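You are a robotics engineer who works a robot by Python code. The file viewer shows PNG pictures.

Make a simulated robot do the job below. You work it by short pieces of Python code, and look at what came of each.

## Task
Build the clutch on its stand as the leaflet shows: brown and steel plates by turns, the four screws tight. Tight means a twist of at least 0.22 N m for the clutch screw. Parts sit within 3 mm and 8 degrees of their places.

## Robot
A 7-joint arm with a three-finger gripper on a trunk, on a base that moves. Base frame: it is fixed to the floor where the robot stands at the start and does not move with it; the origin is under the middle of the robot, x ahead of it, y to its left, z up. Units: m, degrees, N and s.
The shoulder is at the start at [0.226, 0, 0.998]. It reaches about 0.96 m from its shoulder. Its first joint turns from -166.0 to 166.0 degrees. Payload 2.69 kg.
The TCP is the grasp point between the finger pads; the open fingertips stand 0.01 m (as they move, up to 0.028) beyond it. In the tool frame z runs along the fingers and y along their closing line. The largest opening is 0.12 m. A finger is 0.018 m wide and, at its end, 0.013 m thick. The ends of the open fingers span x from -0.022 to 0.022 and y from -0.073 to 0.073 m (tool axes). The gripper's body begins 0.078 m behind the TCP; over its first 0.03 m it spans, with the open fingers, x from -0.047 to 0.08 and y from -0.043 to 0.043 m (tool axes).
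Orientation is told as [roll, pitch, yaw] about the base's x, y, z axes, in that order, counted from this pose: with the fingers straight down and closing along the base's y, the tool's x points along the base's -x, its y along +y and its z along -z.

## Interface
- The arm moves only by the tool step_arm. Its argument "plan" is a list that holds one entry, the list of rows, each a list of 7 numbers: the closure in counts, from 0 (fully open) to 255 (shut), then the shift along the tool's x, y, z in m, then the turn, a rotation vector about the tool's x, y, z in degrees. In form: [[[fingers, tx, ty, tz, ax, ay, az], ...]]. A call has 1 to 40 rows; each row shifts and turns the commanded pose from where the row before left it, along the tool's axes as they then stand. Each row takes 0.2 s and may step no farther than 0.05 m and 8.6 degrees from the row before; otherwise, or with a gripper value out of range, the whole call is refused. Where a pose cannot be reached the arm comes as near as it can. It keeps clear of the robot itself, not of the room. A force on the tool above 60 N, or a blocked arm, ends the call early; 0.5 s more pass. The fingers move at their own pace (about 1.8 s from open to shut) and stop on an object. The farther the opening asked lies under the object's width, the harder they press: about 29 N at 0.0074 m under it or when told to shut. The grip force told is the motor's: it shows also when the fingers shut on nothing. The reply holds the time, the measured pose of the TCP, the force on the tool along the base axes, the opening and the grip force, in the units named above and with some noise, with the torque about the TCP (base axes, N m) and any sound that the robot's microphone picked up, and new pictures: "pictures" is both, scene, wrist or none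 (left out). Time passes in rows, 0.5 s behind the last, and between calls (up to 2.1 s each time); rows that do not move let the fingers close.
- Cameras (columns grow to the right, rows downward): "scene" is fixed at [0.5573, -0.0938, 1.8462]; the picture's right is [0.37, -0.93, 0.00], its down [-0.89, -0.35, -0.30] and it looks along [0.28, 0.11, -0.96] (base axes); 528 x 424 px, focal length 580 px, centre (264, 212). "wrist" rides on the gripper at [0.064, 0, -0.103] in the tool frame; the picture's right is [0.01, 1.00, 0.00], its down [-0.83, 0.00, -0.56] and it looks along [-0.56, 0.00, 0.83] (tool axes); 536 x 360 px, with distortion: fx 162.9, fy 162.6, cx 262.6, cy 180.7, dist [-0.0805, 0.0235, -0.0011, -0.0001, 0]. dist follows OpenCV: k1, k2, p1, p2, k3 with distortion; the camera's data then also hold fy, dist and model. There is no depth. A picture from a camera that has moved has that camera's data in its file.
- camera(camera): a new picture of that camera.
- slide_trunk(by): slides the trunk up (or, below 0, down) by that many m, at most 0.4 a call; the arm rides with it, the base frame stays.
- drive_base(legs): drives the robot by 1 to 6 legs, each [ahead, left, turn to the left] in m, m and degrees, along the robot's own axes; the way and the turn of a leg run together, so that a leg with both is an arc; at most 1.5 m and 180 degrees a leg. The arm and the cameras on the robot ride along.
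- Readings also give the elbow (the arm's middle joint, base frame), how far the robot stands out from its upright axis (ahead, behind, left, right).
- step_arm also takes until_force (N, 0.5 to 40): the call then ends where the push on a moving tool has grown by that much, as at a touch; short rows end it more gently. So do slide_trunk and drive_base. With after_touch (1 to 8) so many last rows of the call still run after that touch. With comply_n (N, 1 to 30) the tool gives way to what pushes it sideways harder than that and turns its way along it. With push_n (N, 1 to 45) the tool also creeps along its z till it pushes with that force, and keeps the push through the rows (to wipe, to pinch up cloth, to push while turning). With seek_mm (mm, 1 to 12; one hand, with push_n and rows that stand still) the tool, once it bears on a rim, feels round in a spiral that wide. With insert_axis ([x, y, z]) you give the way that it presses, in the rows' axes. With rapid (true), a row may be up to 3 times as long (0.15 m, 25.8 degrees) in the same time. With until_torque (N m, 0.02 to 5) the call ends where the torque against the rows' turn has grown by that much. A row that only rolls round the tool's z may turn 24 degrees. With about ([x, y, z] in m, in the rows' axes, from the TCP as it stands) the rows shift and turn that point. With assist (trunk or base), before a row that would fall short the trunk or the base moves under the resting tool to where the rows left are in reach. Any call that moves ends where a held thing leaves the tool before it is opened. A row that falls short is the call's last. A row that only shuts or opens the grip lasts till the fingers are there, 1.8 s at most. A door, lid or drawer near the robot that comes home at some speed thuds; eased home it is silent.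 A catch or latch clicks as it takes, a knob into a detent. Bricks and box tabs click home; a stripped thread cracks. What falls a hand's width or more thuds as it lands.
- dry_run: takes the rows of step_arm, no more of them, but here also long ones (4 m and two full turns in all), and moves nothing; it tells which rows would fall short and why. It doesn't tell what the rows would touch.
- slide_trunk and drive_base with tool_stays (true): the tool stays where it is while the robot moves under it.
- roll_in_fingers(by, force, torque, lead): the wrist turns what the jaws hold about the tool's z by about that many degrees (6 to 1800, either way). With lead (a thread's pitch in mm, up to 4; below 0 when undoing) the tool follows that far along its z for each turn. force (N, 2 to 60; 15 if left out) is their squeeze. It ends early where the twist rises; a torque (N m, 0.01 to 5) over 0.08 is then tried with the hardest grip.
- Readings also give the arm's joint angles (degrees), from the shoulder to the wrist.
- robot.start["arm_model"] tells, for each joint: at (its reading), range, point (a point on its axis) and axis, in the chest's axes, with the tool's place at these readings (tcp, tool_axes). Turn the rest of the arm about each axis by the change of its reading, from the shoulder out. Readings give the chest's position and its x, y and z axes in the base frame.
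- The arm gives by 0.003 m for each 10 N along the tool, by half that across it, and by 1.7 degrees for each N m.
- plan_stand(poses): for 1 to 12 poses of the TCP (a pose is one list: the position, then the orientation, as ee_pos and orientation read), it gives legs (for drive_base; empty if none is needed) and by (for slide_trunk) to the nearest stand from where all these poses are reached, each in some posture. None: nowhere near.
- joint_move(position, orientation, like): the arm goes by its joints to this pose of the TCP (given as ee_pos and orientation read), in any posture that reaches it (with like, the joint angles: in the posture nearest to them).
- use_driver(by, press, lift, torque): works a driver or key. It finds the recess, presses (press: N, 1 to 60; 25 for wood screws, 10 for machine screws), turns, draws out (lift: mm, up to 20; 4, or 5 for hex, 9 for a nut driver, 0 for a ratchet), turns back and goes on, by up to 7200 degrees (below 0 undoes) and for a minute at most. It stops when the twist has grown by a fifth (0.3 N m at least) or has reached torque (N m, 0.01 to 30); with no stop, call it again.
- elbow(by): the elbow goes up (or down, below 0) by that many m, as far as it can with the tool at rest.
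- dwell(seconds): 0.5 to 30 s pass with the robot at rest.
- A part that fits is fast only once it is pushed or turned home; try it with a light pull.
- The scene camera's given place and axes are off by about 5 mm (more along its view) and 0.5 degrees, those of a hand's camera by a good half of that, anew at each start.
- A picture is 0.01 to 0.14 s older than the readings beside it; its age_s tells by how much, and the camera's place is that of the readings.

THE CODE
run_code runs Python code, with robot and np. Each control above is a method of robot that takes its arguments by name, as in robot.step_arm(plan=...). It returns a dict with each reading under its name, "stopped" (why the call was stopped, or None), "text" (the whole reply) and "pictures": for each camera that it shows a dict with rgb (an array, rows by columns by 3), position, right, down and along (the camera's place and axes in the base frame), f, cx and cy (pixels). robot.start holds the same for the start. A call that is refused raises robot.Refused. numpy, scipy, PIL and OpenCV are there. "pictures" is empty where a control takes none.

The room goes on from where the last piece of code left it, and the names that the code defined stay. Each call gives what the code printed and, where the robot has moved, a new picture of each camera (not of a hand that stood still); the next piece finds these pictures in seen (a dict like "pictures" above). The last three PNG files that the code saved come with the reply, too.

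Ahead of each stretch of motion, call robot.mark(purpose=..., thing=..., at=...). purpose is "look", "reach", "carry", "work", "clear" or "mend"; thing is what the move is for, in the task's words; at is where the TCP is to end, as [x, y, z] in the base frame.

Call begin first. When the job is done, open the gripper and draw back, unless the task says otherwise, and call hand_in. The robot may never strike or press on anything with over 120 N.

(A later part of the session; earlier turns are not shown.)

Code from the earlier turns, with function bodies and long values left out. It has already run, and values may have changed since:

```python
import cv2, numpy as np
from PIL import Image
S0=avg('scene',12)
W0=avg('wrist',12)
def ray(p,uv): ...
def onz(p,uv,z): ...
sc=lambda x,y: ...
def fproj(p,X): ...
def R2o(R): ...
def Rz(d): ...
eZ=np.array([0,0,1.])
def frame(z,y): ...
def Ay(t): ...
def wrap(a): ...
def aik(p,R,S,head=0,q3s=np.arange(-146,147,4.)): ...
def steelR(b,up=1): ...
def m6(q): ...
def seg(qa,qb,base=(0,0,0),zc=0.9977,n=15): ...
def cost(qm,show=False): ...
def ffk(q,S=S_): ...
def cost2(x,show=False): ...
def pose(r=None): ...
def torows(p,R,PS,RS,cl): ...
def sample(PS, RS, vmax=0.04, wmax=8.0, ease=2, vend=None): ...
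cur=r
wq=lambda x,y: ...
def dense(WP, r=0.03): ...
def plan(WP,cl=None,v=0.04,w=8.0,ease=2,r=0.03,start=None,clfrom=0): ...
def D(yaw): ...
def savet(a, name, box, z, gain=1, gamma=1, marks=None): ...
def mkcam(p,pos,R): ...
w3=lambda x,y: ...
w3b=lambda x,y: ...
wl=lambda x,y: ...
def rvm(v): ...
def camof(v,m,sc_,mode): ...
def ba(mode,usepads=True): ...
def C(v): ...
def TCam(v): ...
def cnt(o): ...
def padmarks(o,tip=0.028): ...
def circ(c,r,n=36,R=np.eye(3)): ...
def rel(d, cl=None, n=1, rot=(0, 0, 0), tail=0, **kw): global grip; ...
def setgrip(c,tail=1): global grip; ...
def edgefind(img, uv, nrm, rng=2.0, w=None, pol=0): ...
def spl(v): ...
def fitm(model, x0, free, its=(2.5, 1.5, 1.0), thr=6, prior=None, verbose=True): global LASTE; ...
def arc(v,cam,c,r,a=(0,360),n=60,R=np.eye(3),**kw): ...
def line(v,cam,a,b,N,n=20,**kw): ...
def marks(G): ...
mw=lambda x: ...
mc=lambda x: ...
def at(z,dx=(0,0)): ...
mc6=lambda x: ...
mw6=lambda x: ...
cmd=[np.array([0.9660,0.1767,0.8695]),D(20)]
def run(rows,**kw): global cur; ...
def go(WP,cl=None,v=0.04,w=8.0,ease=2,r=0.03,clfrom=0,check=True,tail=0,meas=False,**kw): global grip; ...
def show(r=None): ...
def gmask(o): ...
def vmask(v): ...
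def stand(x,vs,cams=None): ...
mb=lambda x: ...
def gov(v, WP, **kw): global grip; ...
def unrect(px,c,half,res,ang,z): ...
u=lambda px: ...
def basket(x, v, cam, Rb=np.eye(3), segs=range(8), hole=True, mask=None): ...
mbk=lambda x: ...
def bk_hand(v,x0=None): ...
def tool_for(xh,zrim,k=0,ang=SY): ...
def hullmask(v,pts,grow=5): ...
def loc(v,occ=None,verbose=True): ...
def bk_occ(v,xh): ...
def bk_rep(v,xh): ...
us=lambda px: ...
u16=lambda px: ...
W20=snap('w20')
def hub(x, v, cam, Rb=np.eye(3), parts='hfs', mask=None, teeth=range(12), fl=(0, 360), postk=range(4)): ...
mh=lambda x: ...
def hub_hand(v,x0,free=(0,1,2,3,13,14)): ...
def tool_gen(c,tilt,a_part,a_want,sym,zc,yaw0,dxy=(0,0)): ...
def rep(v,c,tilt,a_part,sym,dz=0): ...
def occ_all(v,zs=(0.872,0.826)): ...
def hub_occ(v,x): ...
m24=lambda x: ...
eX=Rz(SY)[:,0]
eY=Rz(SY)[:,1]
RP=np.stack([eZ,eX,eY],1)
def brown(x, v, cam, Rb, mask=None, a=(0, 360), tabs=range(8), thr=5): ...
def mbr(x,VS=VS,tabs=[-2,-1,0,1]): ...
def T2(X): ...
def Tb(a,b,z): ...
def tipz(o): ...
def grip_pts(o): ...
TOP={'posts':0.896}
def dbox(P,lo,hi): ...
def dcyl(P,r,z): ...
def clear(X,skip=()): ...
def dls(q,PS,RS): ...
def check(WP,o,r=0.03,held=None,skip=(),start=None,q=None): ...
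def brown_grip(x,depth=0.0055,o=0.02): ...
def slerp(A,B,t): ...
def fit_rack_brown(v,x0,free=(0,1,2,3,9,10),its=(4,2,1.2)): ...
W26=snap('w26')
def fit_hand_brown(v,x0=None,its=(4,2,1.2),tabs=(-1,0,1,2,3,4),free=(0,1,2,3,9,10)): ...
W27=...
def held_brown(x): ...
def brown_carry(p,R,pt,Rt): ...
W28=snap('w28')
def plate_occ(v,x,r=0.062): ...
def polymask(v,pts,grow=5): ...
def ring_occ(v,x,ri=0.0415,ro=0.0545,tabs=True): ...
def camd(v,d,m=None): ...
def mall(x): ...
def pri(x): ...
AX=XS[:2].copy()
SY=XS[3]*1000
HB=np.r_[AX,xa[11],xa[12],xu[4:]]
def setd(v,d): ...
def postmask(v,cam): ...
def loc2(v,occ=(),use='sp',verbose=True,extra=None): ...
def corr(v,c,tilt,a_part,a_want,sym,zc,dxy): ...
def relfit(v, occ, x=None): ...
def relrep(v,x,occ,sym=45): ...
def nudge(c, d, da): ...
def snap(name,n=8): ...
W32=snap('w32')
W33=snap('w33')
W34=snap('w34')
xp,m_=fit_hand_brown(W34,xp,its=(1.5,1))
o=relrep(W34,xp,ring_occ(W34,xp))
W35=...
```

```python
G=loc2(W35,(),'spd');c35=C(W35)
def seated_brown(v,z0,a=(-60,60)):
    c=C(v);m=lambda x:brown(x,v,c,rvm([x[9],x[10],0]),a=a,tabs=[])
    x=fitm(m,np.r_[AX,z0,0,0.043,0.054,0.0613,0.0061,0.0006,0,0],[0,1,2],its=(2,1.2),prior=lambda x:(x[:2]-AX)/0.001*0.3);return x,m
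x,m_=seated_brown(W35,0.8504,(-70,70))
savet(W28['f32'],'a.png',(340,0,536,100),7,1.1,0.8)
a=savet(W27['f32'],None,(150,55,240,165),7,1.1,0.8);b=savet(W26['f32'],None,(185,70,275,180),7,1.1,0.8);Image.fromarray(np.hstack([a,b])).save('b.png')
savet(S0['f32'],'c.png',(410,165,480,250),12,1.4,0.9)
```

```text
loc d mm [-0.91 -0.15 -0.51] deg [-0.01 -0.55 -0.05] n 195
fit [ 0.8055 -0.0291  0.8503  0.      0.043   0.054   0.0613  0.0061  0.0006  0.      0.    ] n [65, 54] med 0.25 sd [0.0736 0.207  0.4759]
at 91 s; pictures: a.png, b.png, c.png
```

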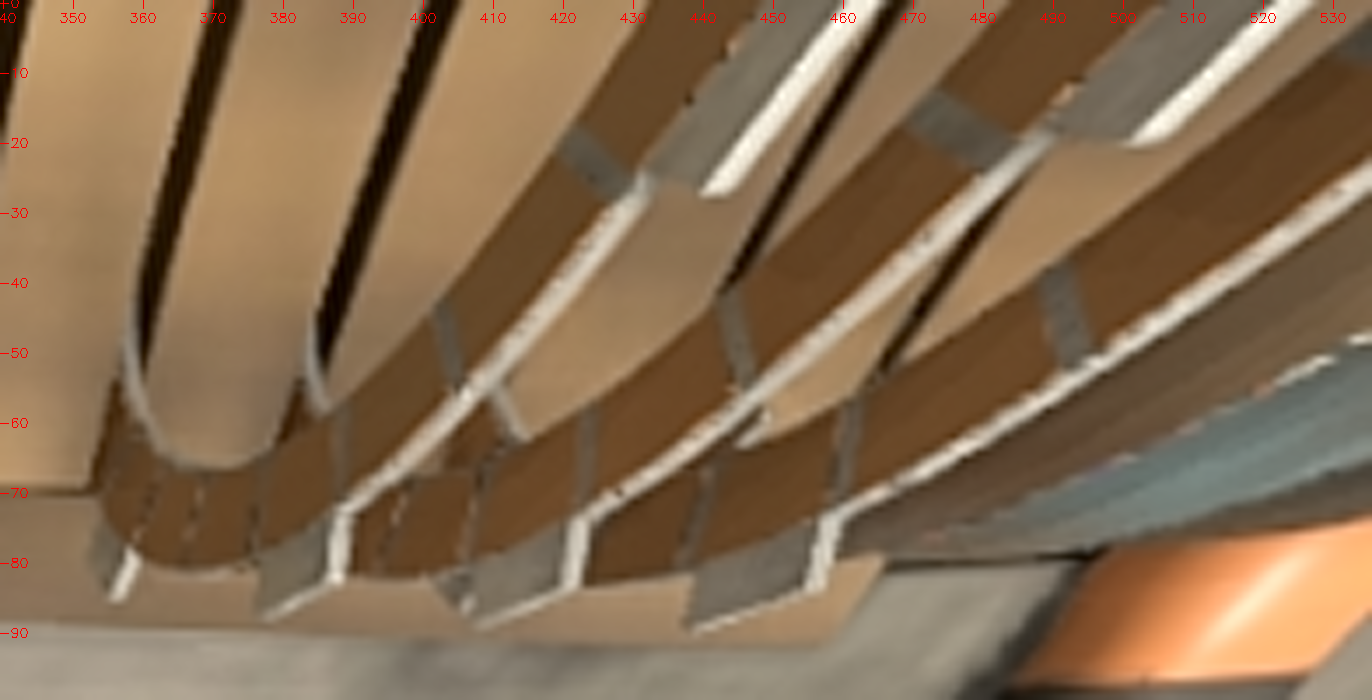

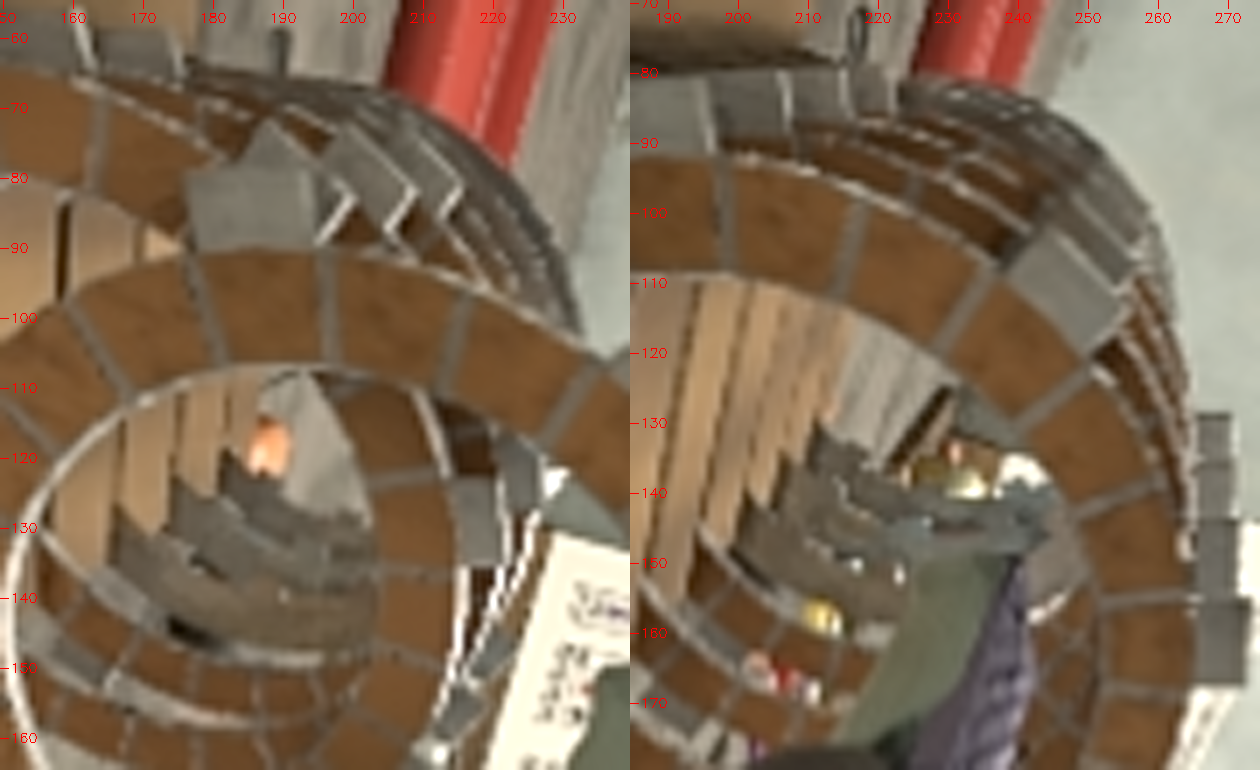

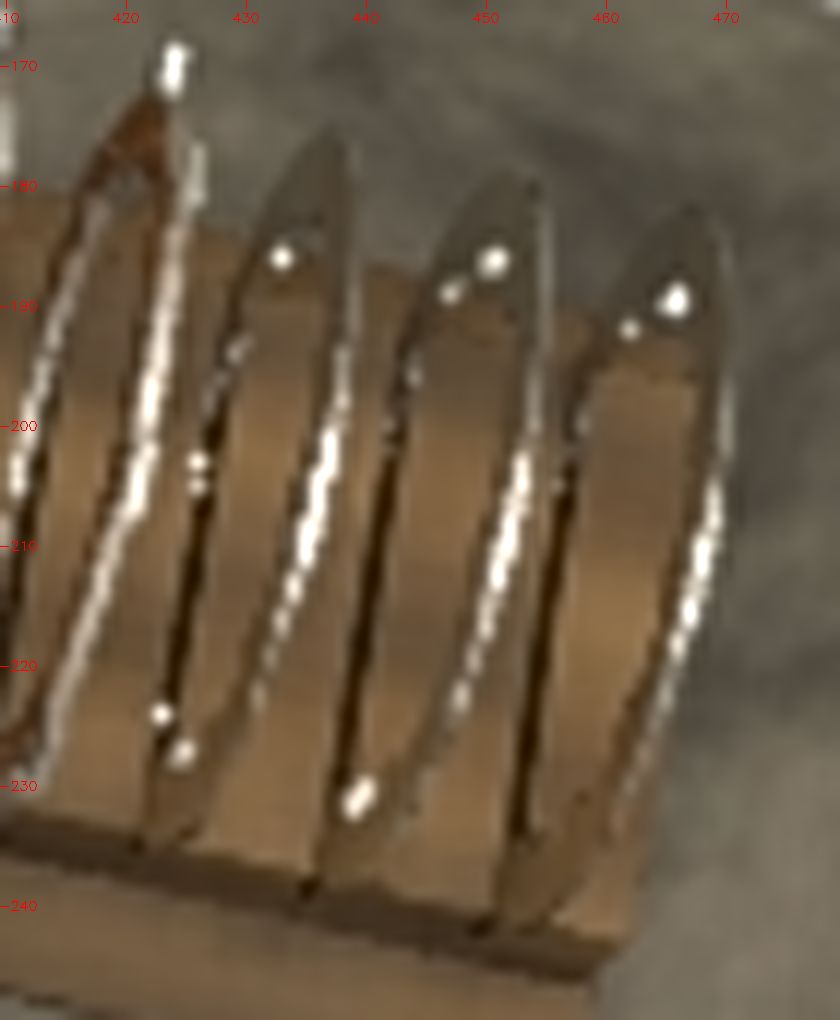

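```python
T=TCam(W20)
for v,o_,pk in((W20,0.08,[(0.009,(211.6,150.7)),(-0.009,(215.3,167.5)),(0.022,(313.8,135.5)),(0.004,(309.5,156)),(-0.022,(305,182))]),(W0,0.1199,[(0.009,(182.4,158.2)),(-0.009,(187.3,177.1)),(0.022,(345.3,142.6)),(0.004,(339.3,164.5)),(-0.022,(331.5,191.2))])):
    print(o_,[(T['position']+ray(T,uv)*(x-T['position'][0])/ray(T,uv)[0])[1:].round(4).tolist() for x,uv in pk])
def tipz(o): return 0.0283-0.057*(1-np.sqrt(1-((o/2-0.0175)/0.057)**2))
print([round(tipz(o_),4) for o_ in(0.006,0.02,0.0475,0.08,0.107,0.12)])
for i,uv in enumerate([(435.6,206.5),(452.2,210.5),(468.2,212.8)]): print(T2(onz(C(S0),uv,0.914)))
for i,uv in enumerate([(424.3,219),(439.3,222),(454,225)]): print('slot',T2(onz(C(S0),uv,0.837)))
def steelR(b): return frame(eY*np.cos(np.radians(b))-eZ*np.sin(np.radians(b)),-eX)
def steel_grip(c,b,d=0.006):
    R=steelR(b);return c-R[:,2]*(tipz(0.107)-d),R
cS=Tb(0.114,-0.278,0.862)
def to_steel(p,R,pre,Rg):
    return [(p+[0,0,0.075],slerp(R,Rg,0.1)),(Tb(0.08,-0.2,1.02),slerp(R,Rg,0.55)),(pre+[0,0,0.06]-0.01*eY,slerp(R,Rg,0.95)),(pre,Rg)]
p,R=pose()
for b in(30,34,38):
    pg,Rg=steel_grip(cS,b);pre=pg-0.035*Rg[:,2];WP=to_steel(p,R,pre,Rg)
    print(b);check(WP,0.12,r=[0.03,0.05,0.03],skip=('posts','basket'));print(robot.dry_run(plan=[plan(WP+[(pg,Rg)],r=[0.03,0.05,0.03,0])])['text'])
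    L=aik(pg,Rg,np.array([0.480,-0.1694,0.9997]),0,np.arange(50,147,2.));L=[q for q in L if q[5]>0 and q[1]>0];print(len(L),[q.round() for q in L[:1]+L[-1:]])
```

```text
0.08 [[-0.0413, 0.0229], [-0.0419, 0.0265], [0.0416, 0.0236], [0.041, 0.0239], [0.0407, 0.0227]]
0.1199 [[-0.0604, 0.0089], [-0.0616, 0.0102], [0.0609, 0.0088], [0.0611, 0.0089], [0.061, 0.0086]]
[np.float64(0.0264), np.float64(0.0278), np.float64(0.028), np.float64(0.0237), np.float64(0.0155), np.float64(0.0093)]
[[ 0.0972 -0.2256  0.914 ]]
[[ 0.0966 -0.2536  0.914 ]]
[[ 0.0989 -0.2802  0.914 ]]
slot [[ 0.098 -0.226  0.837]]
slot [[ 0.0987 -0.2531  0.837 ]]
slot [[ 0.0993 -0.2796  0.837 ]]
30
{('hand', 'pl6'): (24, 0.97), ('hand', 'block'): (25, 0.97), ('hand', 'driver'): (27, 0.97)}
q end [ 16. 121. 147.  71.  60. 114.  27.] min margin 0 elbow z min 1.12
would fall short: row 7, 8, 9, 10, 11, 12, 13, 14 (row 7: joint 2, 6 at its end (1 is at the shoulder); short by 0.007 m and 2.0 degrees; another posture of the arm reaches the last pose; with assist the robot looks for a place from which the rows are in reach)
5 [array([  8., 119., 138.,  77.,  66., 114.,  22.]), array([ 12., 122., 146.,  77.,  61., 110.,  24.])]
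34
{('hand', 'pl6'): (22, 0.97), ('hand', 'block'): (27, 0.97), ('hand', 'driver'): (29, 0.97)}
q end [ 12. 122. 141.  73.  61. 113.  25.] min margin 0 elbow z min 1.12
would fall short: row 8, 9, 10, 11, 12, 13 (row 8: joint 2, 6 at its end (1 is at the shoulder); short by 0.025 m and 7.0 degrees; another posture of the arm reaches the last pose; with assist the robot looks for a place from which the rows are in reach)
7 [array([  4., 119., 132.,  79.,  67., 114.,  20.]), array([ 10., 124., 144.,  79.,  60., 108.,  24.])]
38
{('hand', 'pl6'): (21, 0.97), ('hand', 'block'): (29, 0.97)}
q end [  7. 122. 134.  75.  63. 112.  23.] min margin 0 elbow z min 1.119
would fall short: row 8, 9, 10, 11, 12, 13 (row 8: joint 2, 6 at its end (1 is at the shoulder); short by 0.016 m and 5.0 degrees; another posture of the arm reaches the last pose; with assist the robot looks for a place from which the rows are in reach)
8 [array([ -1., 117., 124.,  81.,  70., 115.,  18.]), array([  6., 124., 138.,  81.,  61., 107.,  22.])]
at 91 s; pictures: scene, wrist
```

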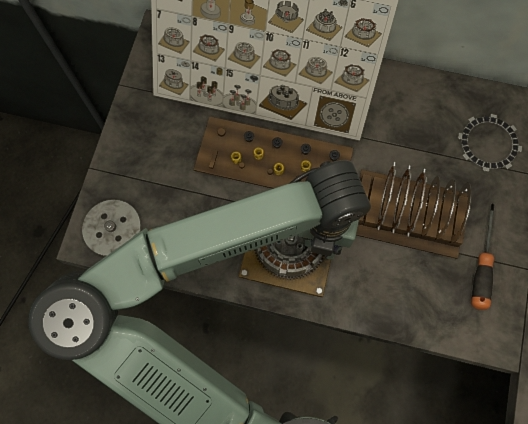

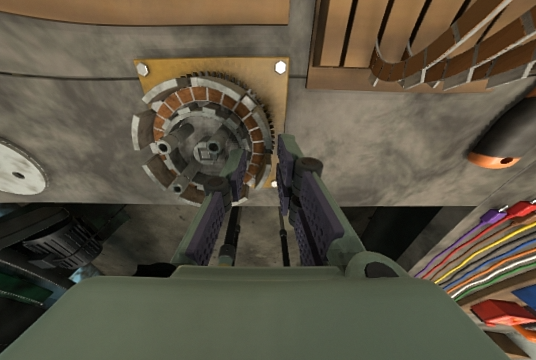

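```python
def marg(p,R,S):
    L=[q for q in aik(p,R,S,0,np.arange(60,147,2.)) if q[5]>0 and q[1]>0]
    return round(max(map(m6,L)),1) if L else -1
for S in([0.480,-0.1694,0.9997],[0.480,-0.1694,1.034],[0.52,-0.2,1.034]):
    print(S)
    for Y in(-0.279,-0.226):
      for b in(30,35,40,50,60,75):
        row=[]
        for h in(0,0.04,0.08,0.12,0.15):
            pg,Rg=steel_grip(Tb(0.114,Y,0.862+h),b);row.append(marg(pg,Rg,np.array(S)))
        pg,Rg=steel_grip(Tb(0.114,Y,0.862),b)
        print('  ',Y,b,row,'pre',marg(pg-0.035*Rg[:,2],Rg,np.array(S)))
```

```text
[0.48, -0.1694, 0.9997]
   -0.279 30 [np.float64(2.8), -1, -1, -1, -1] pre 0.9
   -0.279 35 [np.float64(3.1), np.float64(0.0), -1, -1, -1] pre 1.9
   -0.279 40 [np.float64(3.8), np.float64(0.7), -1, -1, -1] pre 2.4
   -0.279 50 [np.float64(5.8), np.float64(2.9), -1, -1, -1] pre 4.1
   -0.279 60 [np.float64(9.0), np.float64(6.3), np.float64(3.3), -1, -1] pre 6.9
   -0.279 75 [np.float64(14.6), np.float64(11.6), np.float64(8.2), np.float64(5.2), np.float64(3.5)] pre 12.0
   -0.226 30 [np.float64(2.3), -1, -1, -1, -1] pre 1.2
   -0.226 35 [np.float64(2.9), -1, -1, -1, -1] pre 1.6
   -0.226 40 [np.float64(3.6), np.float64(0.5), -1, -1, -1] pre 1.8
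   -0.226 50 [np.float64(6.0), np.float64(3.1), -1, -1, -1] pre 4.0
   -0.226 60 [np.float64(8.8), np.float64(6.0), np.float64(3.5), np.float64(0.6), -1] pre 7.0
   -0.226 75 [np.float64(14.4), np.float64(11.7), np.float64(8.4), np.float64(5.7), np.float64(2.9)] pre 12.3
[0.48, -0.1694, 1.034]
   -0.279 30 [np.float64(4.1), np.float64(2.3), -1, -1, -1] pre 1.7
   -0.279 35 [np.float64(5.8), np.float64(2.8), -1, -1, -1] pre 4.6
   -0.279 40 [np.float64(6.6), np.float64(3.2), np.float64(0.1), -1, -1] pre 5.3
   -0.279 50 [np.float64(8.2), np.float64(5.6), np.float64(2.7), -1, -1] pre 6.5
   -0.279 60 [np.float64(11.2), np.float64(8.8), np.float64(5.6), np.float64(2.7), np.float64(0.1)] pre 9.4
   -0.279 75 [np.float64(16.4), np.float64(14.5), np.float64(10.8), np.float64(7.7), np.float64(5.8)] pre 14.2
   -0.226 30 [np.float64(4.9), np.float64(2.0), -1, -1, -1] pre 4.1
   -0.226 35 [np.float64(5.7), np.float64(2.2), -1, -1, -1] pre 4.4
   -0.226 40 [np.float64(6.6), np.float64(2.9), np.float64(0.3), -1, -1] pre 4.3
   -0.226 50 [np.float64(8.2), np.float64(5.9), np.float64(2.4), -1, -1] pre 6.4
   -0.226 60 [np.float64(11.9), np.float64(8.1), np.float64(6.0), np.float64(2.8), np.float64(0.7)] pre 9.2
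   -0.226 75 [np.float64(17.0), np.float64(14.6), np.float64(10.7), np.float64(8.4), np.float64(5.8)] pre 14.1
[0.52, -0.2, 1.034]
   -0.279 30 [np.float64(4.1), np.float64(1.1), -1, -1, -1] pre 3.3
   -0.279 35 [np.float64(5.0), np.float64(1.4), -1, -1, -1] pre 3.7
   -0.279 40 [np.float64(6.0), np.float64(2.2), -1, -1, -1] pre 3.7
   -0.279 50 [np.float64(8.1), np.float64(5.3), np.float64(1.8), -1, -1] pre 5.7
   -0.279 60 [np.float64(11.0), np.float64(7.8), np.float64(5.6), np.float64(2.1), np.float64(0.2)] pre 8.4
   -0.279 75 [np.float64(17.2), np.float64(13.9), np.float64(10.6), np.float64(8.4), np.float64(6.1)] pre 14.3
   -0.226 30 [np.float64(4.2), np.float64(1.1), -1, -1, -1] pre 2.4
   -0.226 35 [np.float64(4.9), np.float64(1.9), -1, -1, -1] pre 3.3
   -0.226 40 [np.float64(5.8), np.float64(2.4), -1, -1, -1] pre 4.2
   -0.226 50 [np.float64(8.0), np.float64(4.7), np.float64(2.0), -1, -1] pre 5.9
   -0.226 60 [np.float64(11.2), np.float64(8.1), np.float64(4.9), np.float64(3.1), np.float64(0.8)] pre 9.2
   -0.226 75 [np.float64(16.2), np.float64(13.4), np.float64(10.9), np.float64(9.0), np.float64(6.6)] pre 15.0
at 91 s; pictures: none, as the robot has not moved
```

```python
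robot.mark(purpose='reach',thing='first steel plate',at=steel_grip(cS,35)[0].tolist())
cur=robot.slide_trunk(by=0.034);show();print(cur['trunk travel left (down, up)'],cur['chest position']);cmd[0],cmd[1]=pose()
RACK={1:-0.1465,2:-0.173,3:-0.1995,4:-0.226,5:-0.253,6:-0.2796}
def clear(X,skip=()):
    P=T2(X);d={'bench':P[:,2]-0.801,'basket':dcyl(P,0.063,0.872),'posts':dcyl(P,0.032,TOP['posts']),'block':dbox(P,(0.064,-0.295,0),(0.164,-0.101,0.838)),'board':dbox(P,(0.10,-0.08,0),(0.23,0.22,0.828)),'driver':dbox(P,(-0.045,-0.35,0),(0.065,-0.31,0.836)),'pp':dbox(P,(-0.11,0.28,0),(0.02,0.40,0.83))}
    lf=(0.236-P[:,0])*0.866+(P[:,2]-0.80)*0.5;d['leaflet']=np.where((P[:,1]>-0.1)&(P[:,1]<0.36),lf,1)
    for i,y in RACK.items():
        r=np.hypot(P[:,0]-0.114,P[:,2]-(0.8667 if i<4 else 0.862));ro=0.0615 if i<4 else 0.054
        d['pl%d'%i]=np.hypot(np.maximum(np.maximum(r-ro,(0.0425 if i<4 else 0.038)-r),0),np.maximum(np.abs(P[:,1]-y)-0.0015,0))
    return {k:v.min() for k,v in d.items() if k not in skip}
print('driver',T2(onz(C(S0),sc(705,1198),0.817)),T2(onz(C(S0),sc(733,915),0.817)),T2(onz(C(S0),sc(762,668),0.805)))
cS=Tb(0.114,-0.2796,0.862);pg,Rg=steel_grip(cS,35);pre=pg-0.03*Rg[:,2];p,R=pose();Y=-0.2796
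WP=[(Tb(0.03,-0.10,0.975),slerp(R,steelR(90),0.45)),(Tb(0.10,Y+0.03,0.97),steelR(76)),(Tb(0.114,Y-0.025,0.925),steelR(52)),(pre,Rg)]
check(WP,0.12,r=[0.04,0.04,0.03]);print(robot.dry_run(plan=[plan(WP+[(pg,Rg)],r=[0.04,0.04,0.03,0])])['text'])
```

```text
t 92.2 p [0.8124, -0.0801, 0.9327] o [-0.1, 0.1, -171.5] F [0.5, 0.5, 0.4] T [0.01, -0.02, 0.0] open 0.0261 gf 0.1 
  q [-84.0, 106.9, 73.3, 130.1, 66.7, 91.4, -57.3] elbow [0.5483, 0.1653, 1.1466] {}
[-0.611, 0.002] [0.3799, -0.1683, 1.033]
driver [[-0.0357 -0.352   0.817 ]] [[ 0.0683 -0.3485  0.817 ]] [[ 0.1694 -0.3507  0.805 ]]
{('hand', 'pl6'): (19, 0.97), ('hand', 'driver'): (25, 0.97)}
q end [  6. 115. 131.  74.  69. 115.  20.] min margin 0 elbow z min 1.107
every row is in reach
at 92 s; pictures: scene, wrist
```

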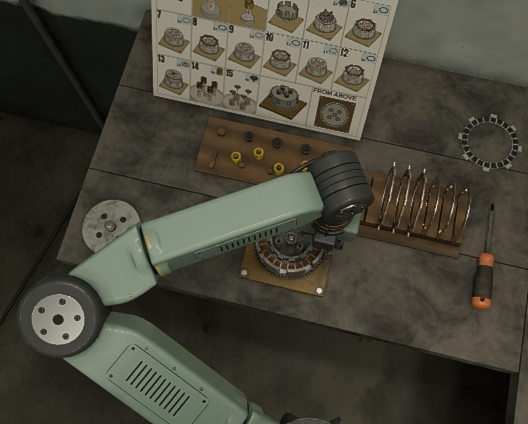

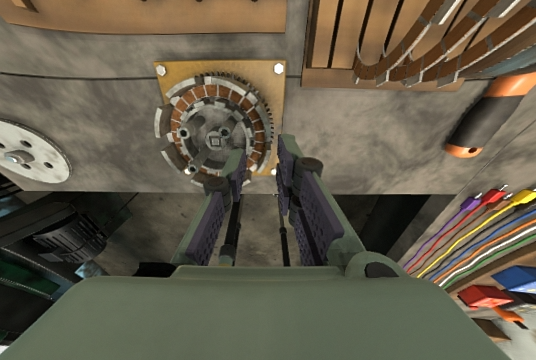

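```python
go(WP,cl=0,r=[0.04,0.04,0.03],clfrom=0.15,meas=True)
W36=snap('w36');c36=C(W36)
savet(W36['f32'],'a.png',(170,70,360,250),7,1.2,0.8,[fproj(c36,circ(cS-0.001*eY,0.054,60,RP))])
```

```text
t 96.4 p [0.9603, -0.3246, 0.8867] o [0.3, -55.1, 98.2] F [0.4, 0.5, -0.2] T [0.02, -0.01, -0.01] open 0.1195 gf 0.1 
  q [7.1, 115.1, 130.9, 74.4, 67.9, 115.2, 19.3] elbow [0.8119, -0.2361, 1.1643] {}
  err mm [-2.9 -2.4  2. ] cmd-meas [ 2.1  1.7 -1.4]
at 96 s; pictures: scene, wrist, a.png
```

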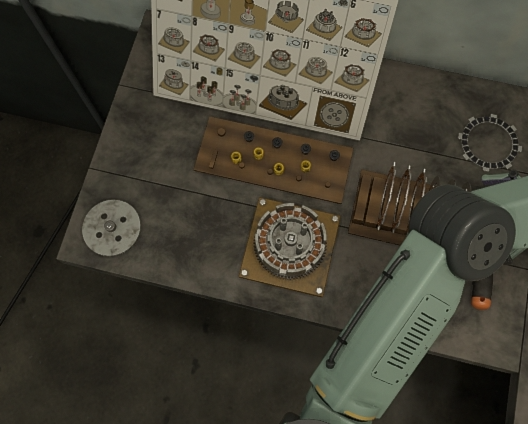

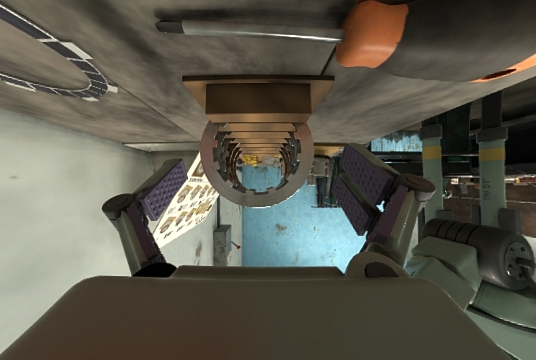

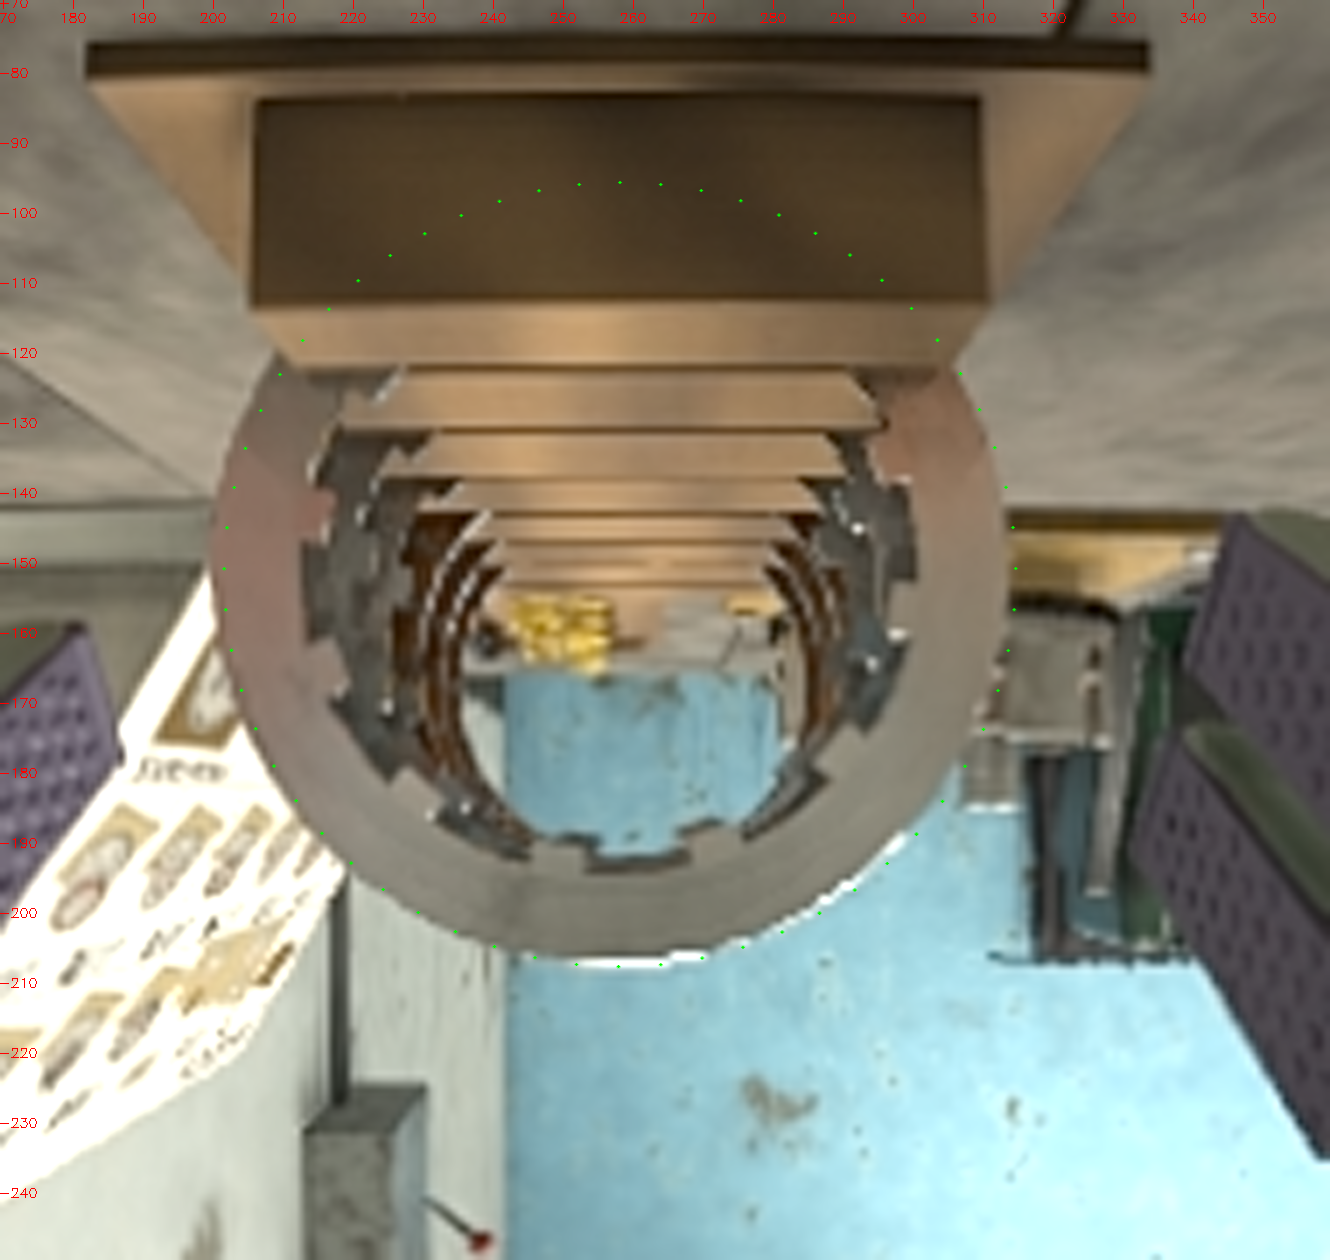

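```python
RQ=np.stack([eZ,-eX,-eY],1)
def steel(x,v,cam,Rb,mask=None,a=(0,360),teeth=range(12),thr=6):
    # x: centre of the face, 3 tooth angle, 4 root r, 5 outer r, 6 tip r, 7 half tooth
    mask=vmask(v) if mask is None else mask;c=np.array(x[:3]);R=Rb@Rz(x[3]*1000)
    G=[arc(v,cam,c,x[5],a,n=100,R=Rb,mask=mask,thr=thr)]
    for k in teeth:
        Q=R@Rz(30*k)
        G.append(line(v,cam,c+Q@[x[6],-0.002,0],c+Q@[x[6],0.002,0],-Q[:,0],3,mask=mask,thr=thr))
        for sg in(1,-1): G.append(line(v,cam,c+Q@[x[6]+0.0009,sg*x[7],0],c+Q@[x[6]+0.002,sg*x[7],0],sg*Q[:,1],3,mask=mask,thr=thr))
        G.append(arc(v,cam,c,x[4],np.linspace(9,21,4),R=Q,mask=mask,thr=thr))
    return G
def fit_rack_steel(v,x0,free=(0,1,2,3),its=(3,1.5,1)):
    c=C(v)
    def m(x):
        a0=x[3]*1000;th=[k for k in range(12) if abs(wrap(x0[3]*1000+30*k+7))<105]
        return steel(x,v,c,RQ@rvm([x[9],x[10],0]),a=(-115,115),teeth=th)
    return fitm(m,x0,list(free),its=its),m
xs0=np.r_[cS-0.001*eY+0.001*eX,0.0195,0.042,0.054,0.039,0.004,0,0,0]
xt,m_=fit_rack_steel(W36,xs0);xt,m_=fit_rack_steel(W36,xt,free=(0,1,2,3,4,6,7),its=(1.2,1));print(T2(xt[:3]))
savet(W36['f32'],'a.png',(190,110,325,215),10,1.2,0.8,marks(m_(xt)))
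```

```text
fit [ 0.9603 -0.2918  0.8614  0.0208  0.042   0.054   0.039   0.004   0.      0.      0.    ] n [93, 2, 3, 3, 4, 3, 3, 3, 4, 3, 3, 3, 4, 0, 3, 3, 4, 3, 3, 3, 4, 3, 3, 3, 4, 3, 3, 3, 4] med 0.26 sd [0.0564 0.1851 0.0623 0.1496]
fit [ 0.9602 -0.292   0.8615  0.0207  0.042   0.054   0.0383  0.0038  0.      0.      0.    ] n [92, 1, 3, 2, 4, 3, 3, 3, 4, 3, 3, 3, 4, 3, 3, 3, 4, 3, 3, 3, 4, 3, 3, 3, 4, 2, 3, 3, 4] med 0.17 sd [0.0494 0.1559 0.0584 0.098  0.0961 0.1046 0.0631]
[[ 0.1154 -0.2816  0.8615]]
at 96 s; pictures: a.png
```

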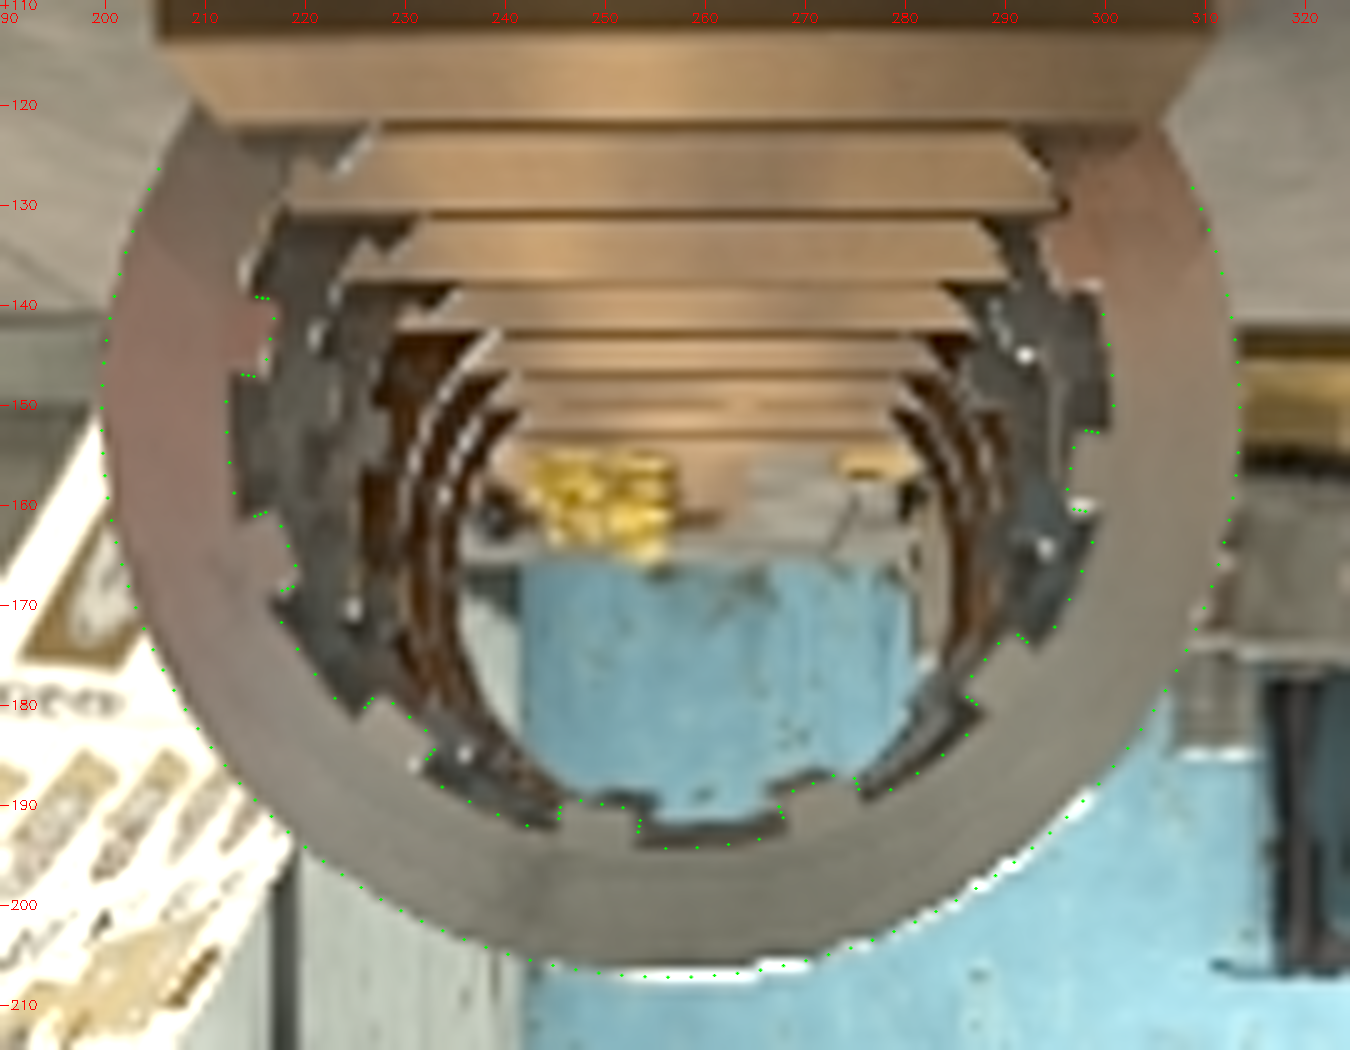

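```python
pg,Rg=steel_grip(xt[:3]+0.001*eY,35,0.006)
gov(W36,[(pg-0.016*Rg[:,2],Rg),(pg,Rg)],vel=0.009,ease=1,r=0.004)
W37=snap('w37');xt,m_=fit_rack_steel(W37,xt);p,R=W37['ee'];dd=R.T@(steel_grip(xt[:3]+0.001*eY,35,0.006)[0]-p);print('still to go',dd*1e3)
savet(W37['f32'],'a.png',(150,100,380,250),6,1.2,0.8,marks(m_(xt)))
```

```text
t 97.6 p [0.9618, -0.2969, 0.8664] o [0.3, -55.1, 98.1] F [0.4, 0.0, 0.1] T [0.02, 0.0, -0.01] open 0.1195 gf 0.0 
  q [3.7, 114.9, 131.3, 78.4, 69.3, 112.2, 18.5] elbow [0.815, -0.2146, 1.1639] {}
fit [ 0.9607 -0.2916  0.8603  0.0208  0.042   0.054   0.0383  0.0038  0.      0.      0.    ] n [87, 2, 3, 3, 4, 3, 3, 3, 4, 3, 3, 3, 4, 3, 3, 3, 4, 3, 3, 3, 4, 3, 3, 3, 4, 2, 3, 3, 4] med 0.21 sd [0.0436 0.1139 0.0539 0.0933]
still to go [ 1.3464  0.3346 -0.7189]
at 98 s; pictures: scene, wrist, a.png
```

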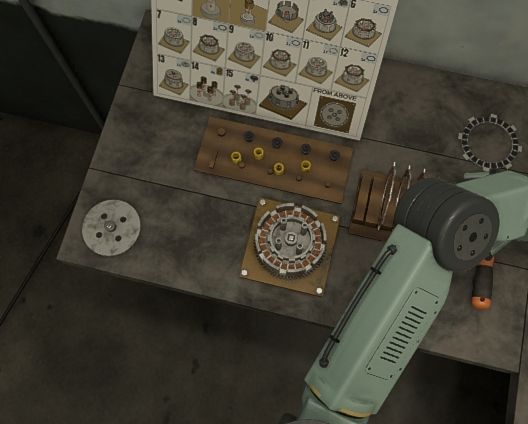

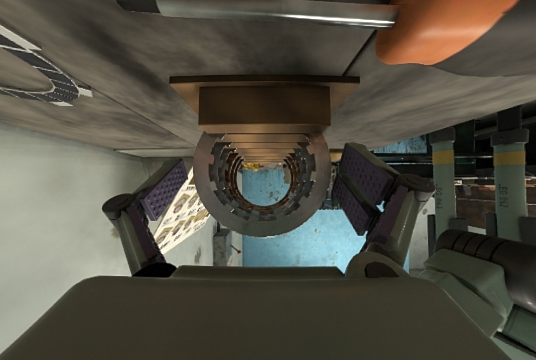

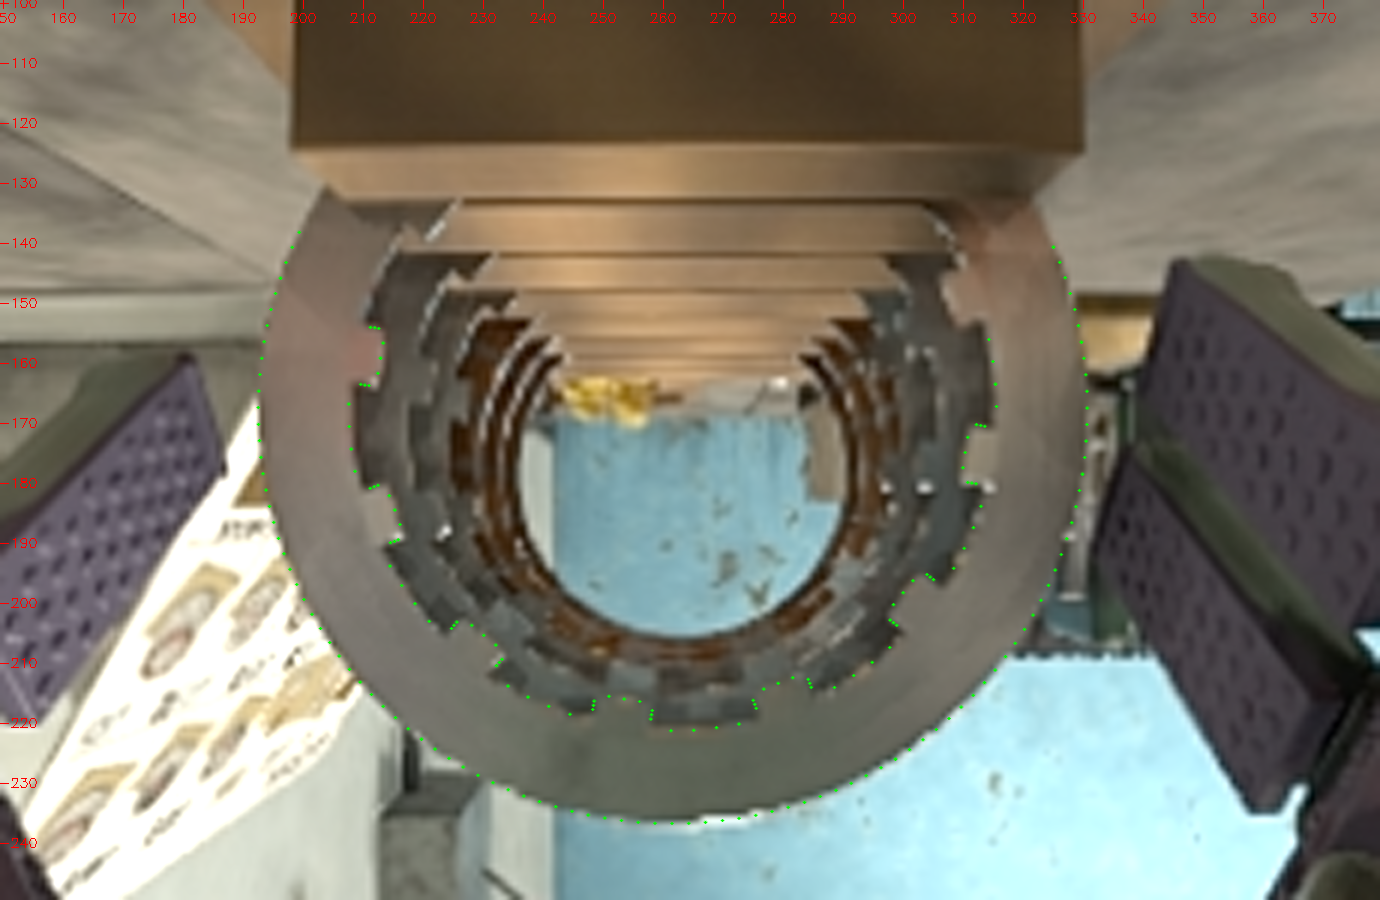

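```python
run([[cnt(0.116)]+dd.tolist()+[0,0,0],[cnt(0.1),0,0,0,0,0,0]]);grip=cnt(0.1);show()
def SB(b): return steelR(b).T@RQ      # the plate's frame in the tool
def fit_hand_steel(v,x0,b=35,free=(0,1,2,3),its=(3,1.5,1),mask=None):
    T=TCam(v)
    if mask is None:
        mask=np.ones((360,536),bool);mask[262:]=False;mask[140:,:197]=False;mask[135:,326:]=False
    m=lambda x:steel(x,v,T,SB(b)@rvm([x[9],x[10],0]),mask=mask)
    x=fitm(m,x0,list(free),its=its);print('  tilt deg',np.degrees(x[9:11]).round(2));return x,m
if cur['gripper_force']>5 and cur['opening']>0.102:
    robot.mark(purpose='carry',thing='first steel plate',at=[0.805,-0.025,0.9])
    p,R=pose();go([(p+[0,0,0.037],R)],v=0.012,ease=1,meas=True)
    W38=snap('w38');xq,m_=fit_hand_steel(W38,np.r_[SB(35)[:,2]*0.001+[0,0,0.0095],xt[3:]],free=(0,1,2,3,9,10))
    savet(W38['f32'],'a.png',(150,80,380,250),6,1.2,0.8,marks(m_(xq)))
```

```text
t 98.8 p [0.9615, -0.299, 0.8667] o [0.4, -55.0, 98.3] F [-0.3, 0.3, -0.7] T [-0.02, -0.02, 0.0] open 0.1088 gf 28.0 
  q [4.0, 114.6, 131.3, 77.9, 69.3, 112.4, 18.5] elbow [0.8143, -0.2201, 1.1633] {}
t 100.1 p [0.9629, -0.2995, 0.9015] o [0.3, -55.0, 98.1] F [0.5, 0.0, 0.1] T [-0.02, 0.01, 0.0] open 0.1088 gf 28.5 
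  q [3.1, 117.8, 129.8, 78.3, 68.3, 114.6, 20.2] elbow [0.8066, -0.2132, 1.1833] {}
  err mm [ 1.4 -0.5 -2.2] cmd-meas [0.1 0.7 0.2]
fit [-0.0007  0.0001  0.0096  0.0215  0.042   0.054   0.0383  0.0038  0.     -0.0118  0.0187] n [76, 3, 3, 3, 4, 3, 3, 3, 4, 3, 3, 3, 2, 3, 3, 3, 4, 2, 3, 3, 4, 2, 2, 3, 2, 2, 2, 3, 4, 3, 3, 3, 4, 3, 3, 3, 4, 3, 3, 3, 4, 3, 3, 3, 4, 3, 3, 3, 4] med 0.2 sd [0.0802 0.0701 0.0734 0.0791 4.5604 3.9932]
  tilt deg [-0.68  1.07]
at 100 s; pictures: scene, wrist, a.png
```

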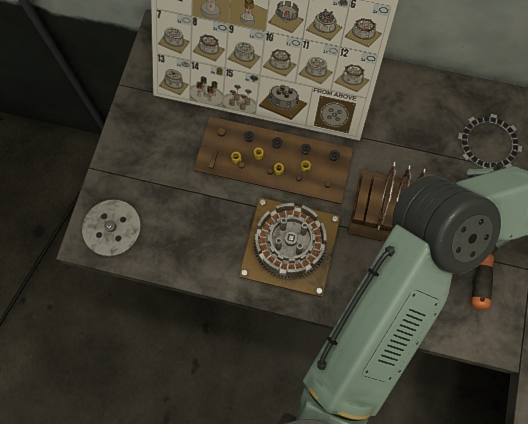

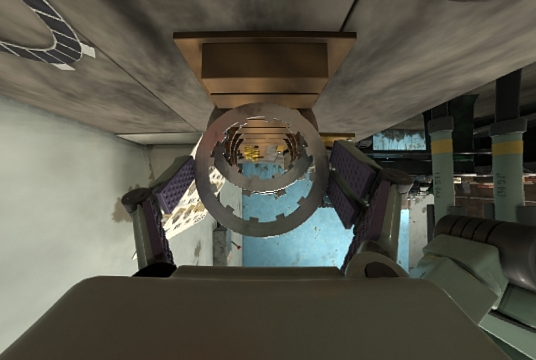

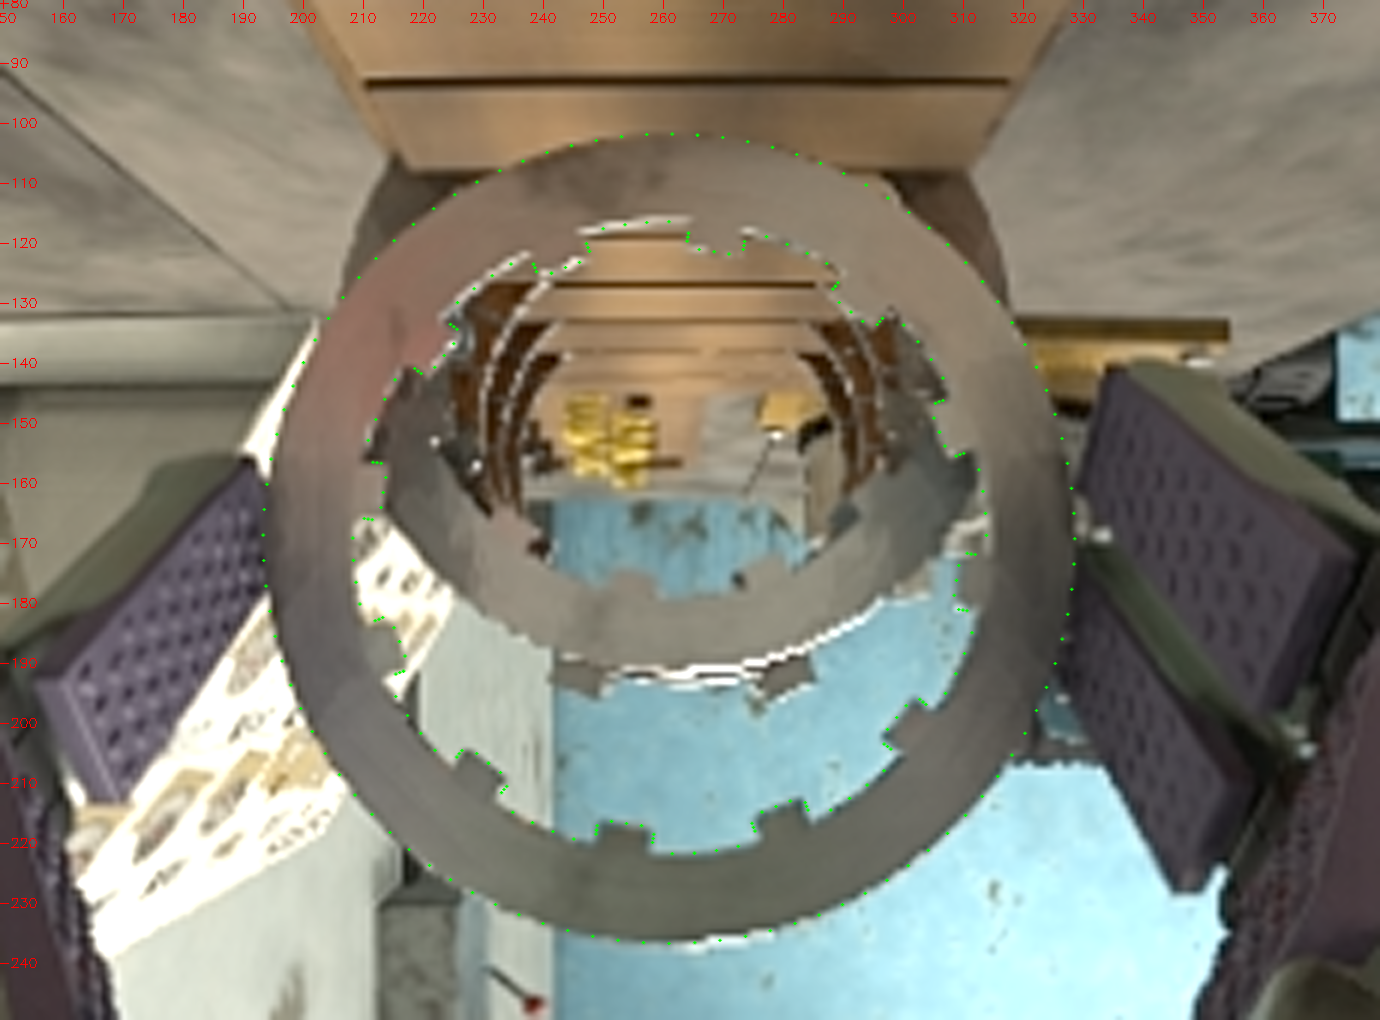

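```python
RACK.pop(6)
def SRb(x,b=35): return SB(b)@rvm([x[9],x[10],0])
def steel_target(x,z,dxy=(0,0),b=35):
    Rb=SRb(x,b);want=HB[3]*1000+15;base=SY+90
    da=(want-(base+x[3]*1000)+15)%30-15
    R=Rz(base+da)@Rb.T;return at(z,dxy)-R@x[:3],R
def held_steel(x): Rb=SRb(x);return np.vstack([circ(x[:3],0.054,24,Rb),circ(x[:3],0.038,16,Rb)])
def spose(x,X,Y,z,R): return (Tb(X,Y,z)-R@x[:3],R)
def steel_carry(x,Y,pt,Rt):
    return [spose(x,0.112,Y-0.004,0.93,steelR(56)),spose(x,0.085,Y*0.8,0.965,steelR(85)),spose(x,0.02,-0.05,0.955,slerp(steelR(85),Rt,0.85)),(pt+[0,0,0.02],Rt),(pt,Rt)]
pt,Rt=steel_target(xq,0.906);print(pt,R2o(Rt))
WP=steel_carry(xq,-0.2796,pt,Rt);rr=[0.02,0.04,0.03,0.01]
check(WP,0.108,r=rr,held=held_steel(xq));print(robot.dry_run(plan=[plan(WP,r=rr)])['text'])
```

```text
[ 0.8036 -0.0257  0.9143] [  0.8159  33.9273 107.2742]
{('hand', 'pl5'): (23, 0.0), ('held', 'block'): (11, 0.0), ('held', 'pl5'): (13, 0.31), ('held', 'pl4'): (23, 0.4), ('held', 'pl3'): (16, 0.49), ('hand', 'pl2'): (29, 0.46), ('held', 'pl2'): (20, 0.54), ('hand', 'pl1'): (26, 0.51), ('held', 'pl1'): (24, 0.6), ('hand', 'posts'): (22, 0.97), ('held', 'posts'): (12, 0.97), ('hand', 'basket'): (18, 0.97)}
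q end [-104.   89.   77.  123.   56.   81.   53.] min margin 0 elbow z min 1.0
every row is in reach
at 100 s; pictures: scene, wrist
```

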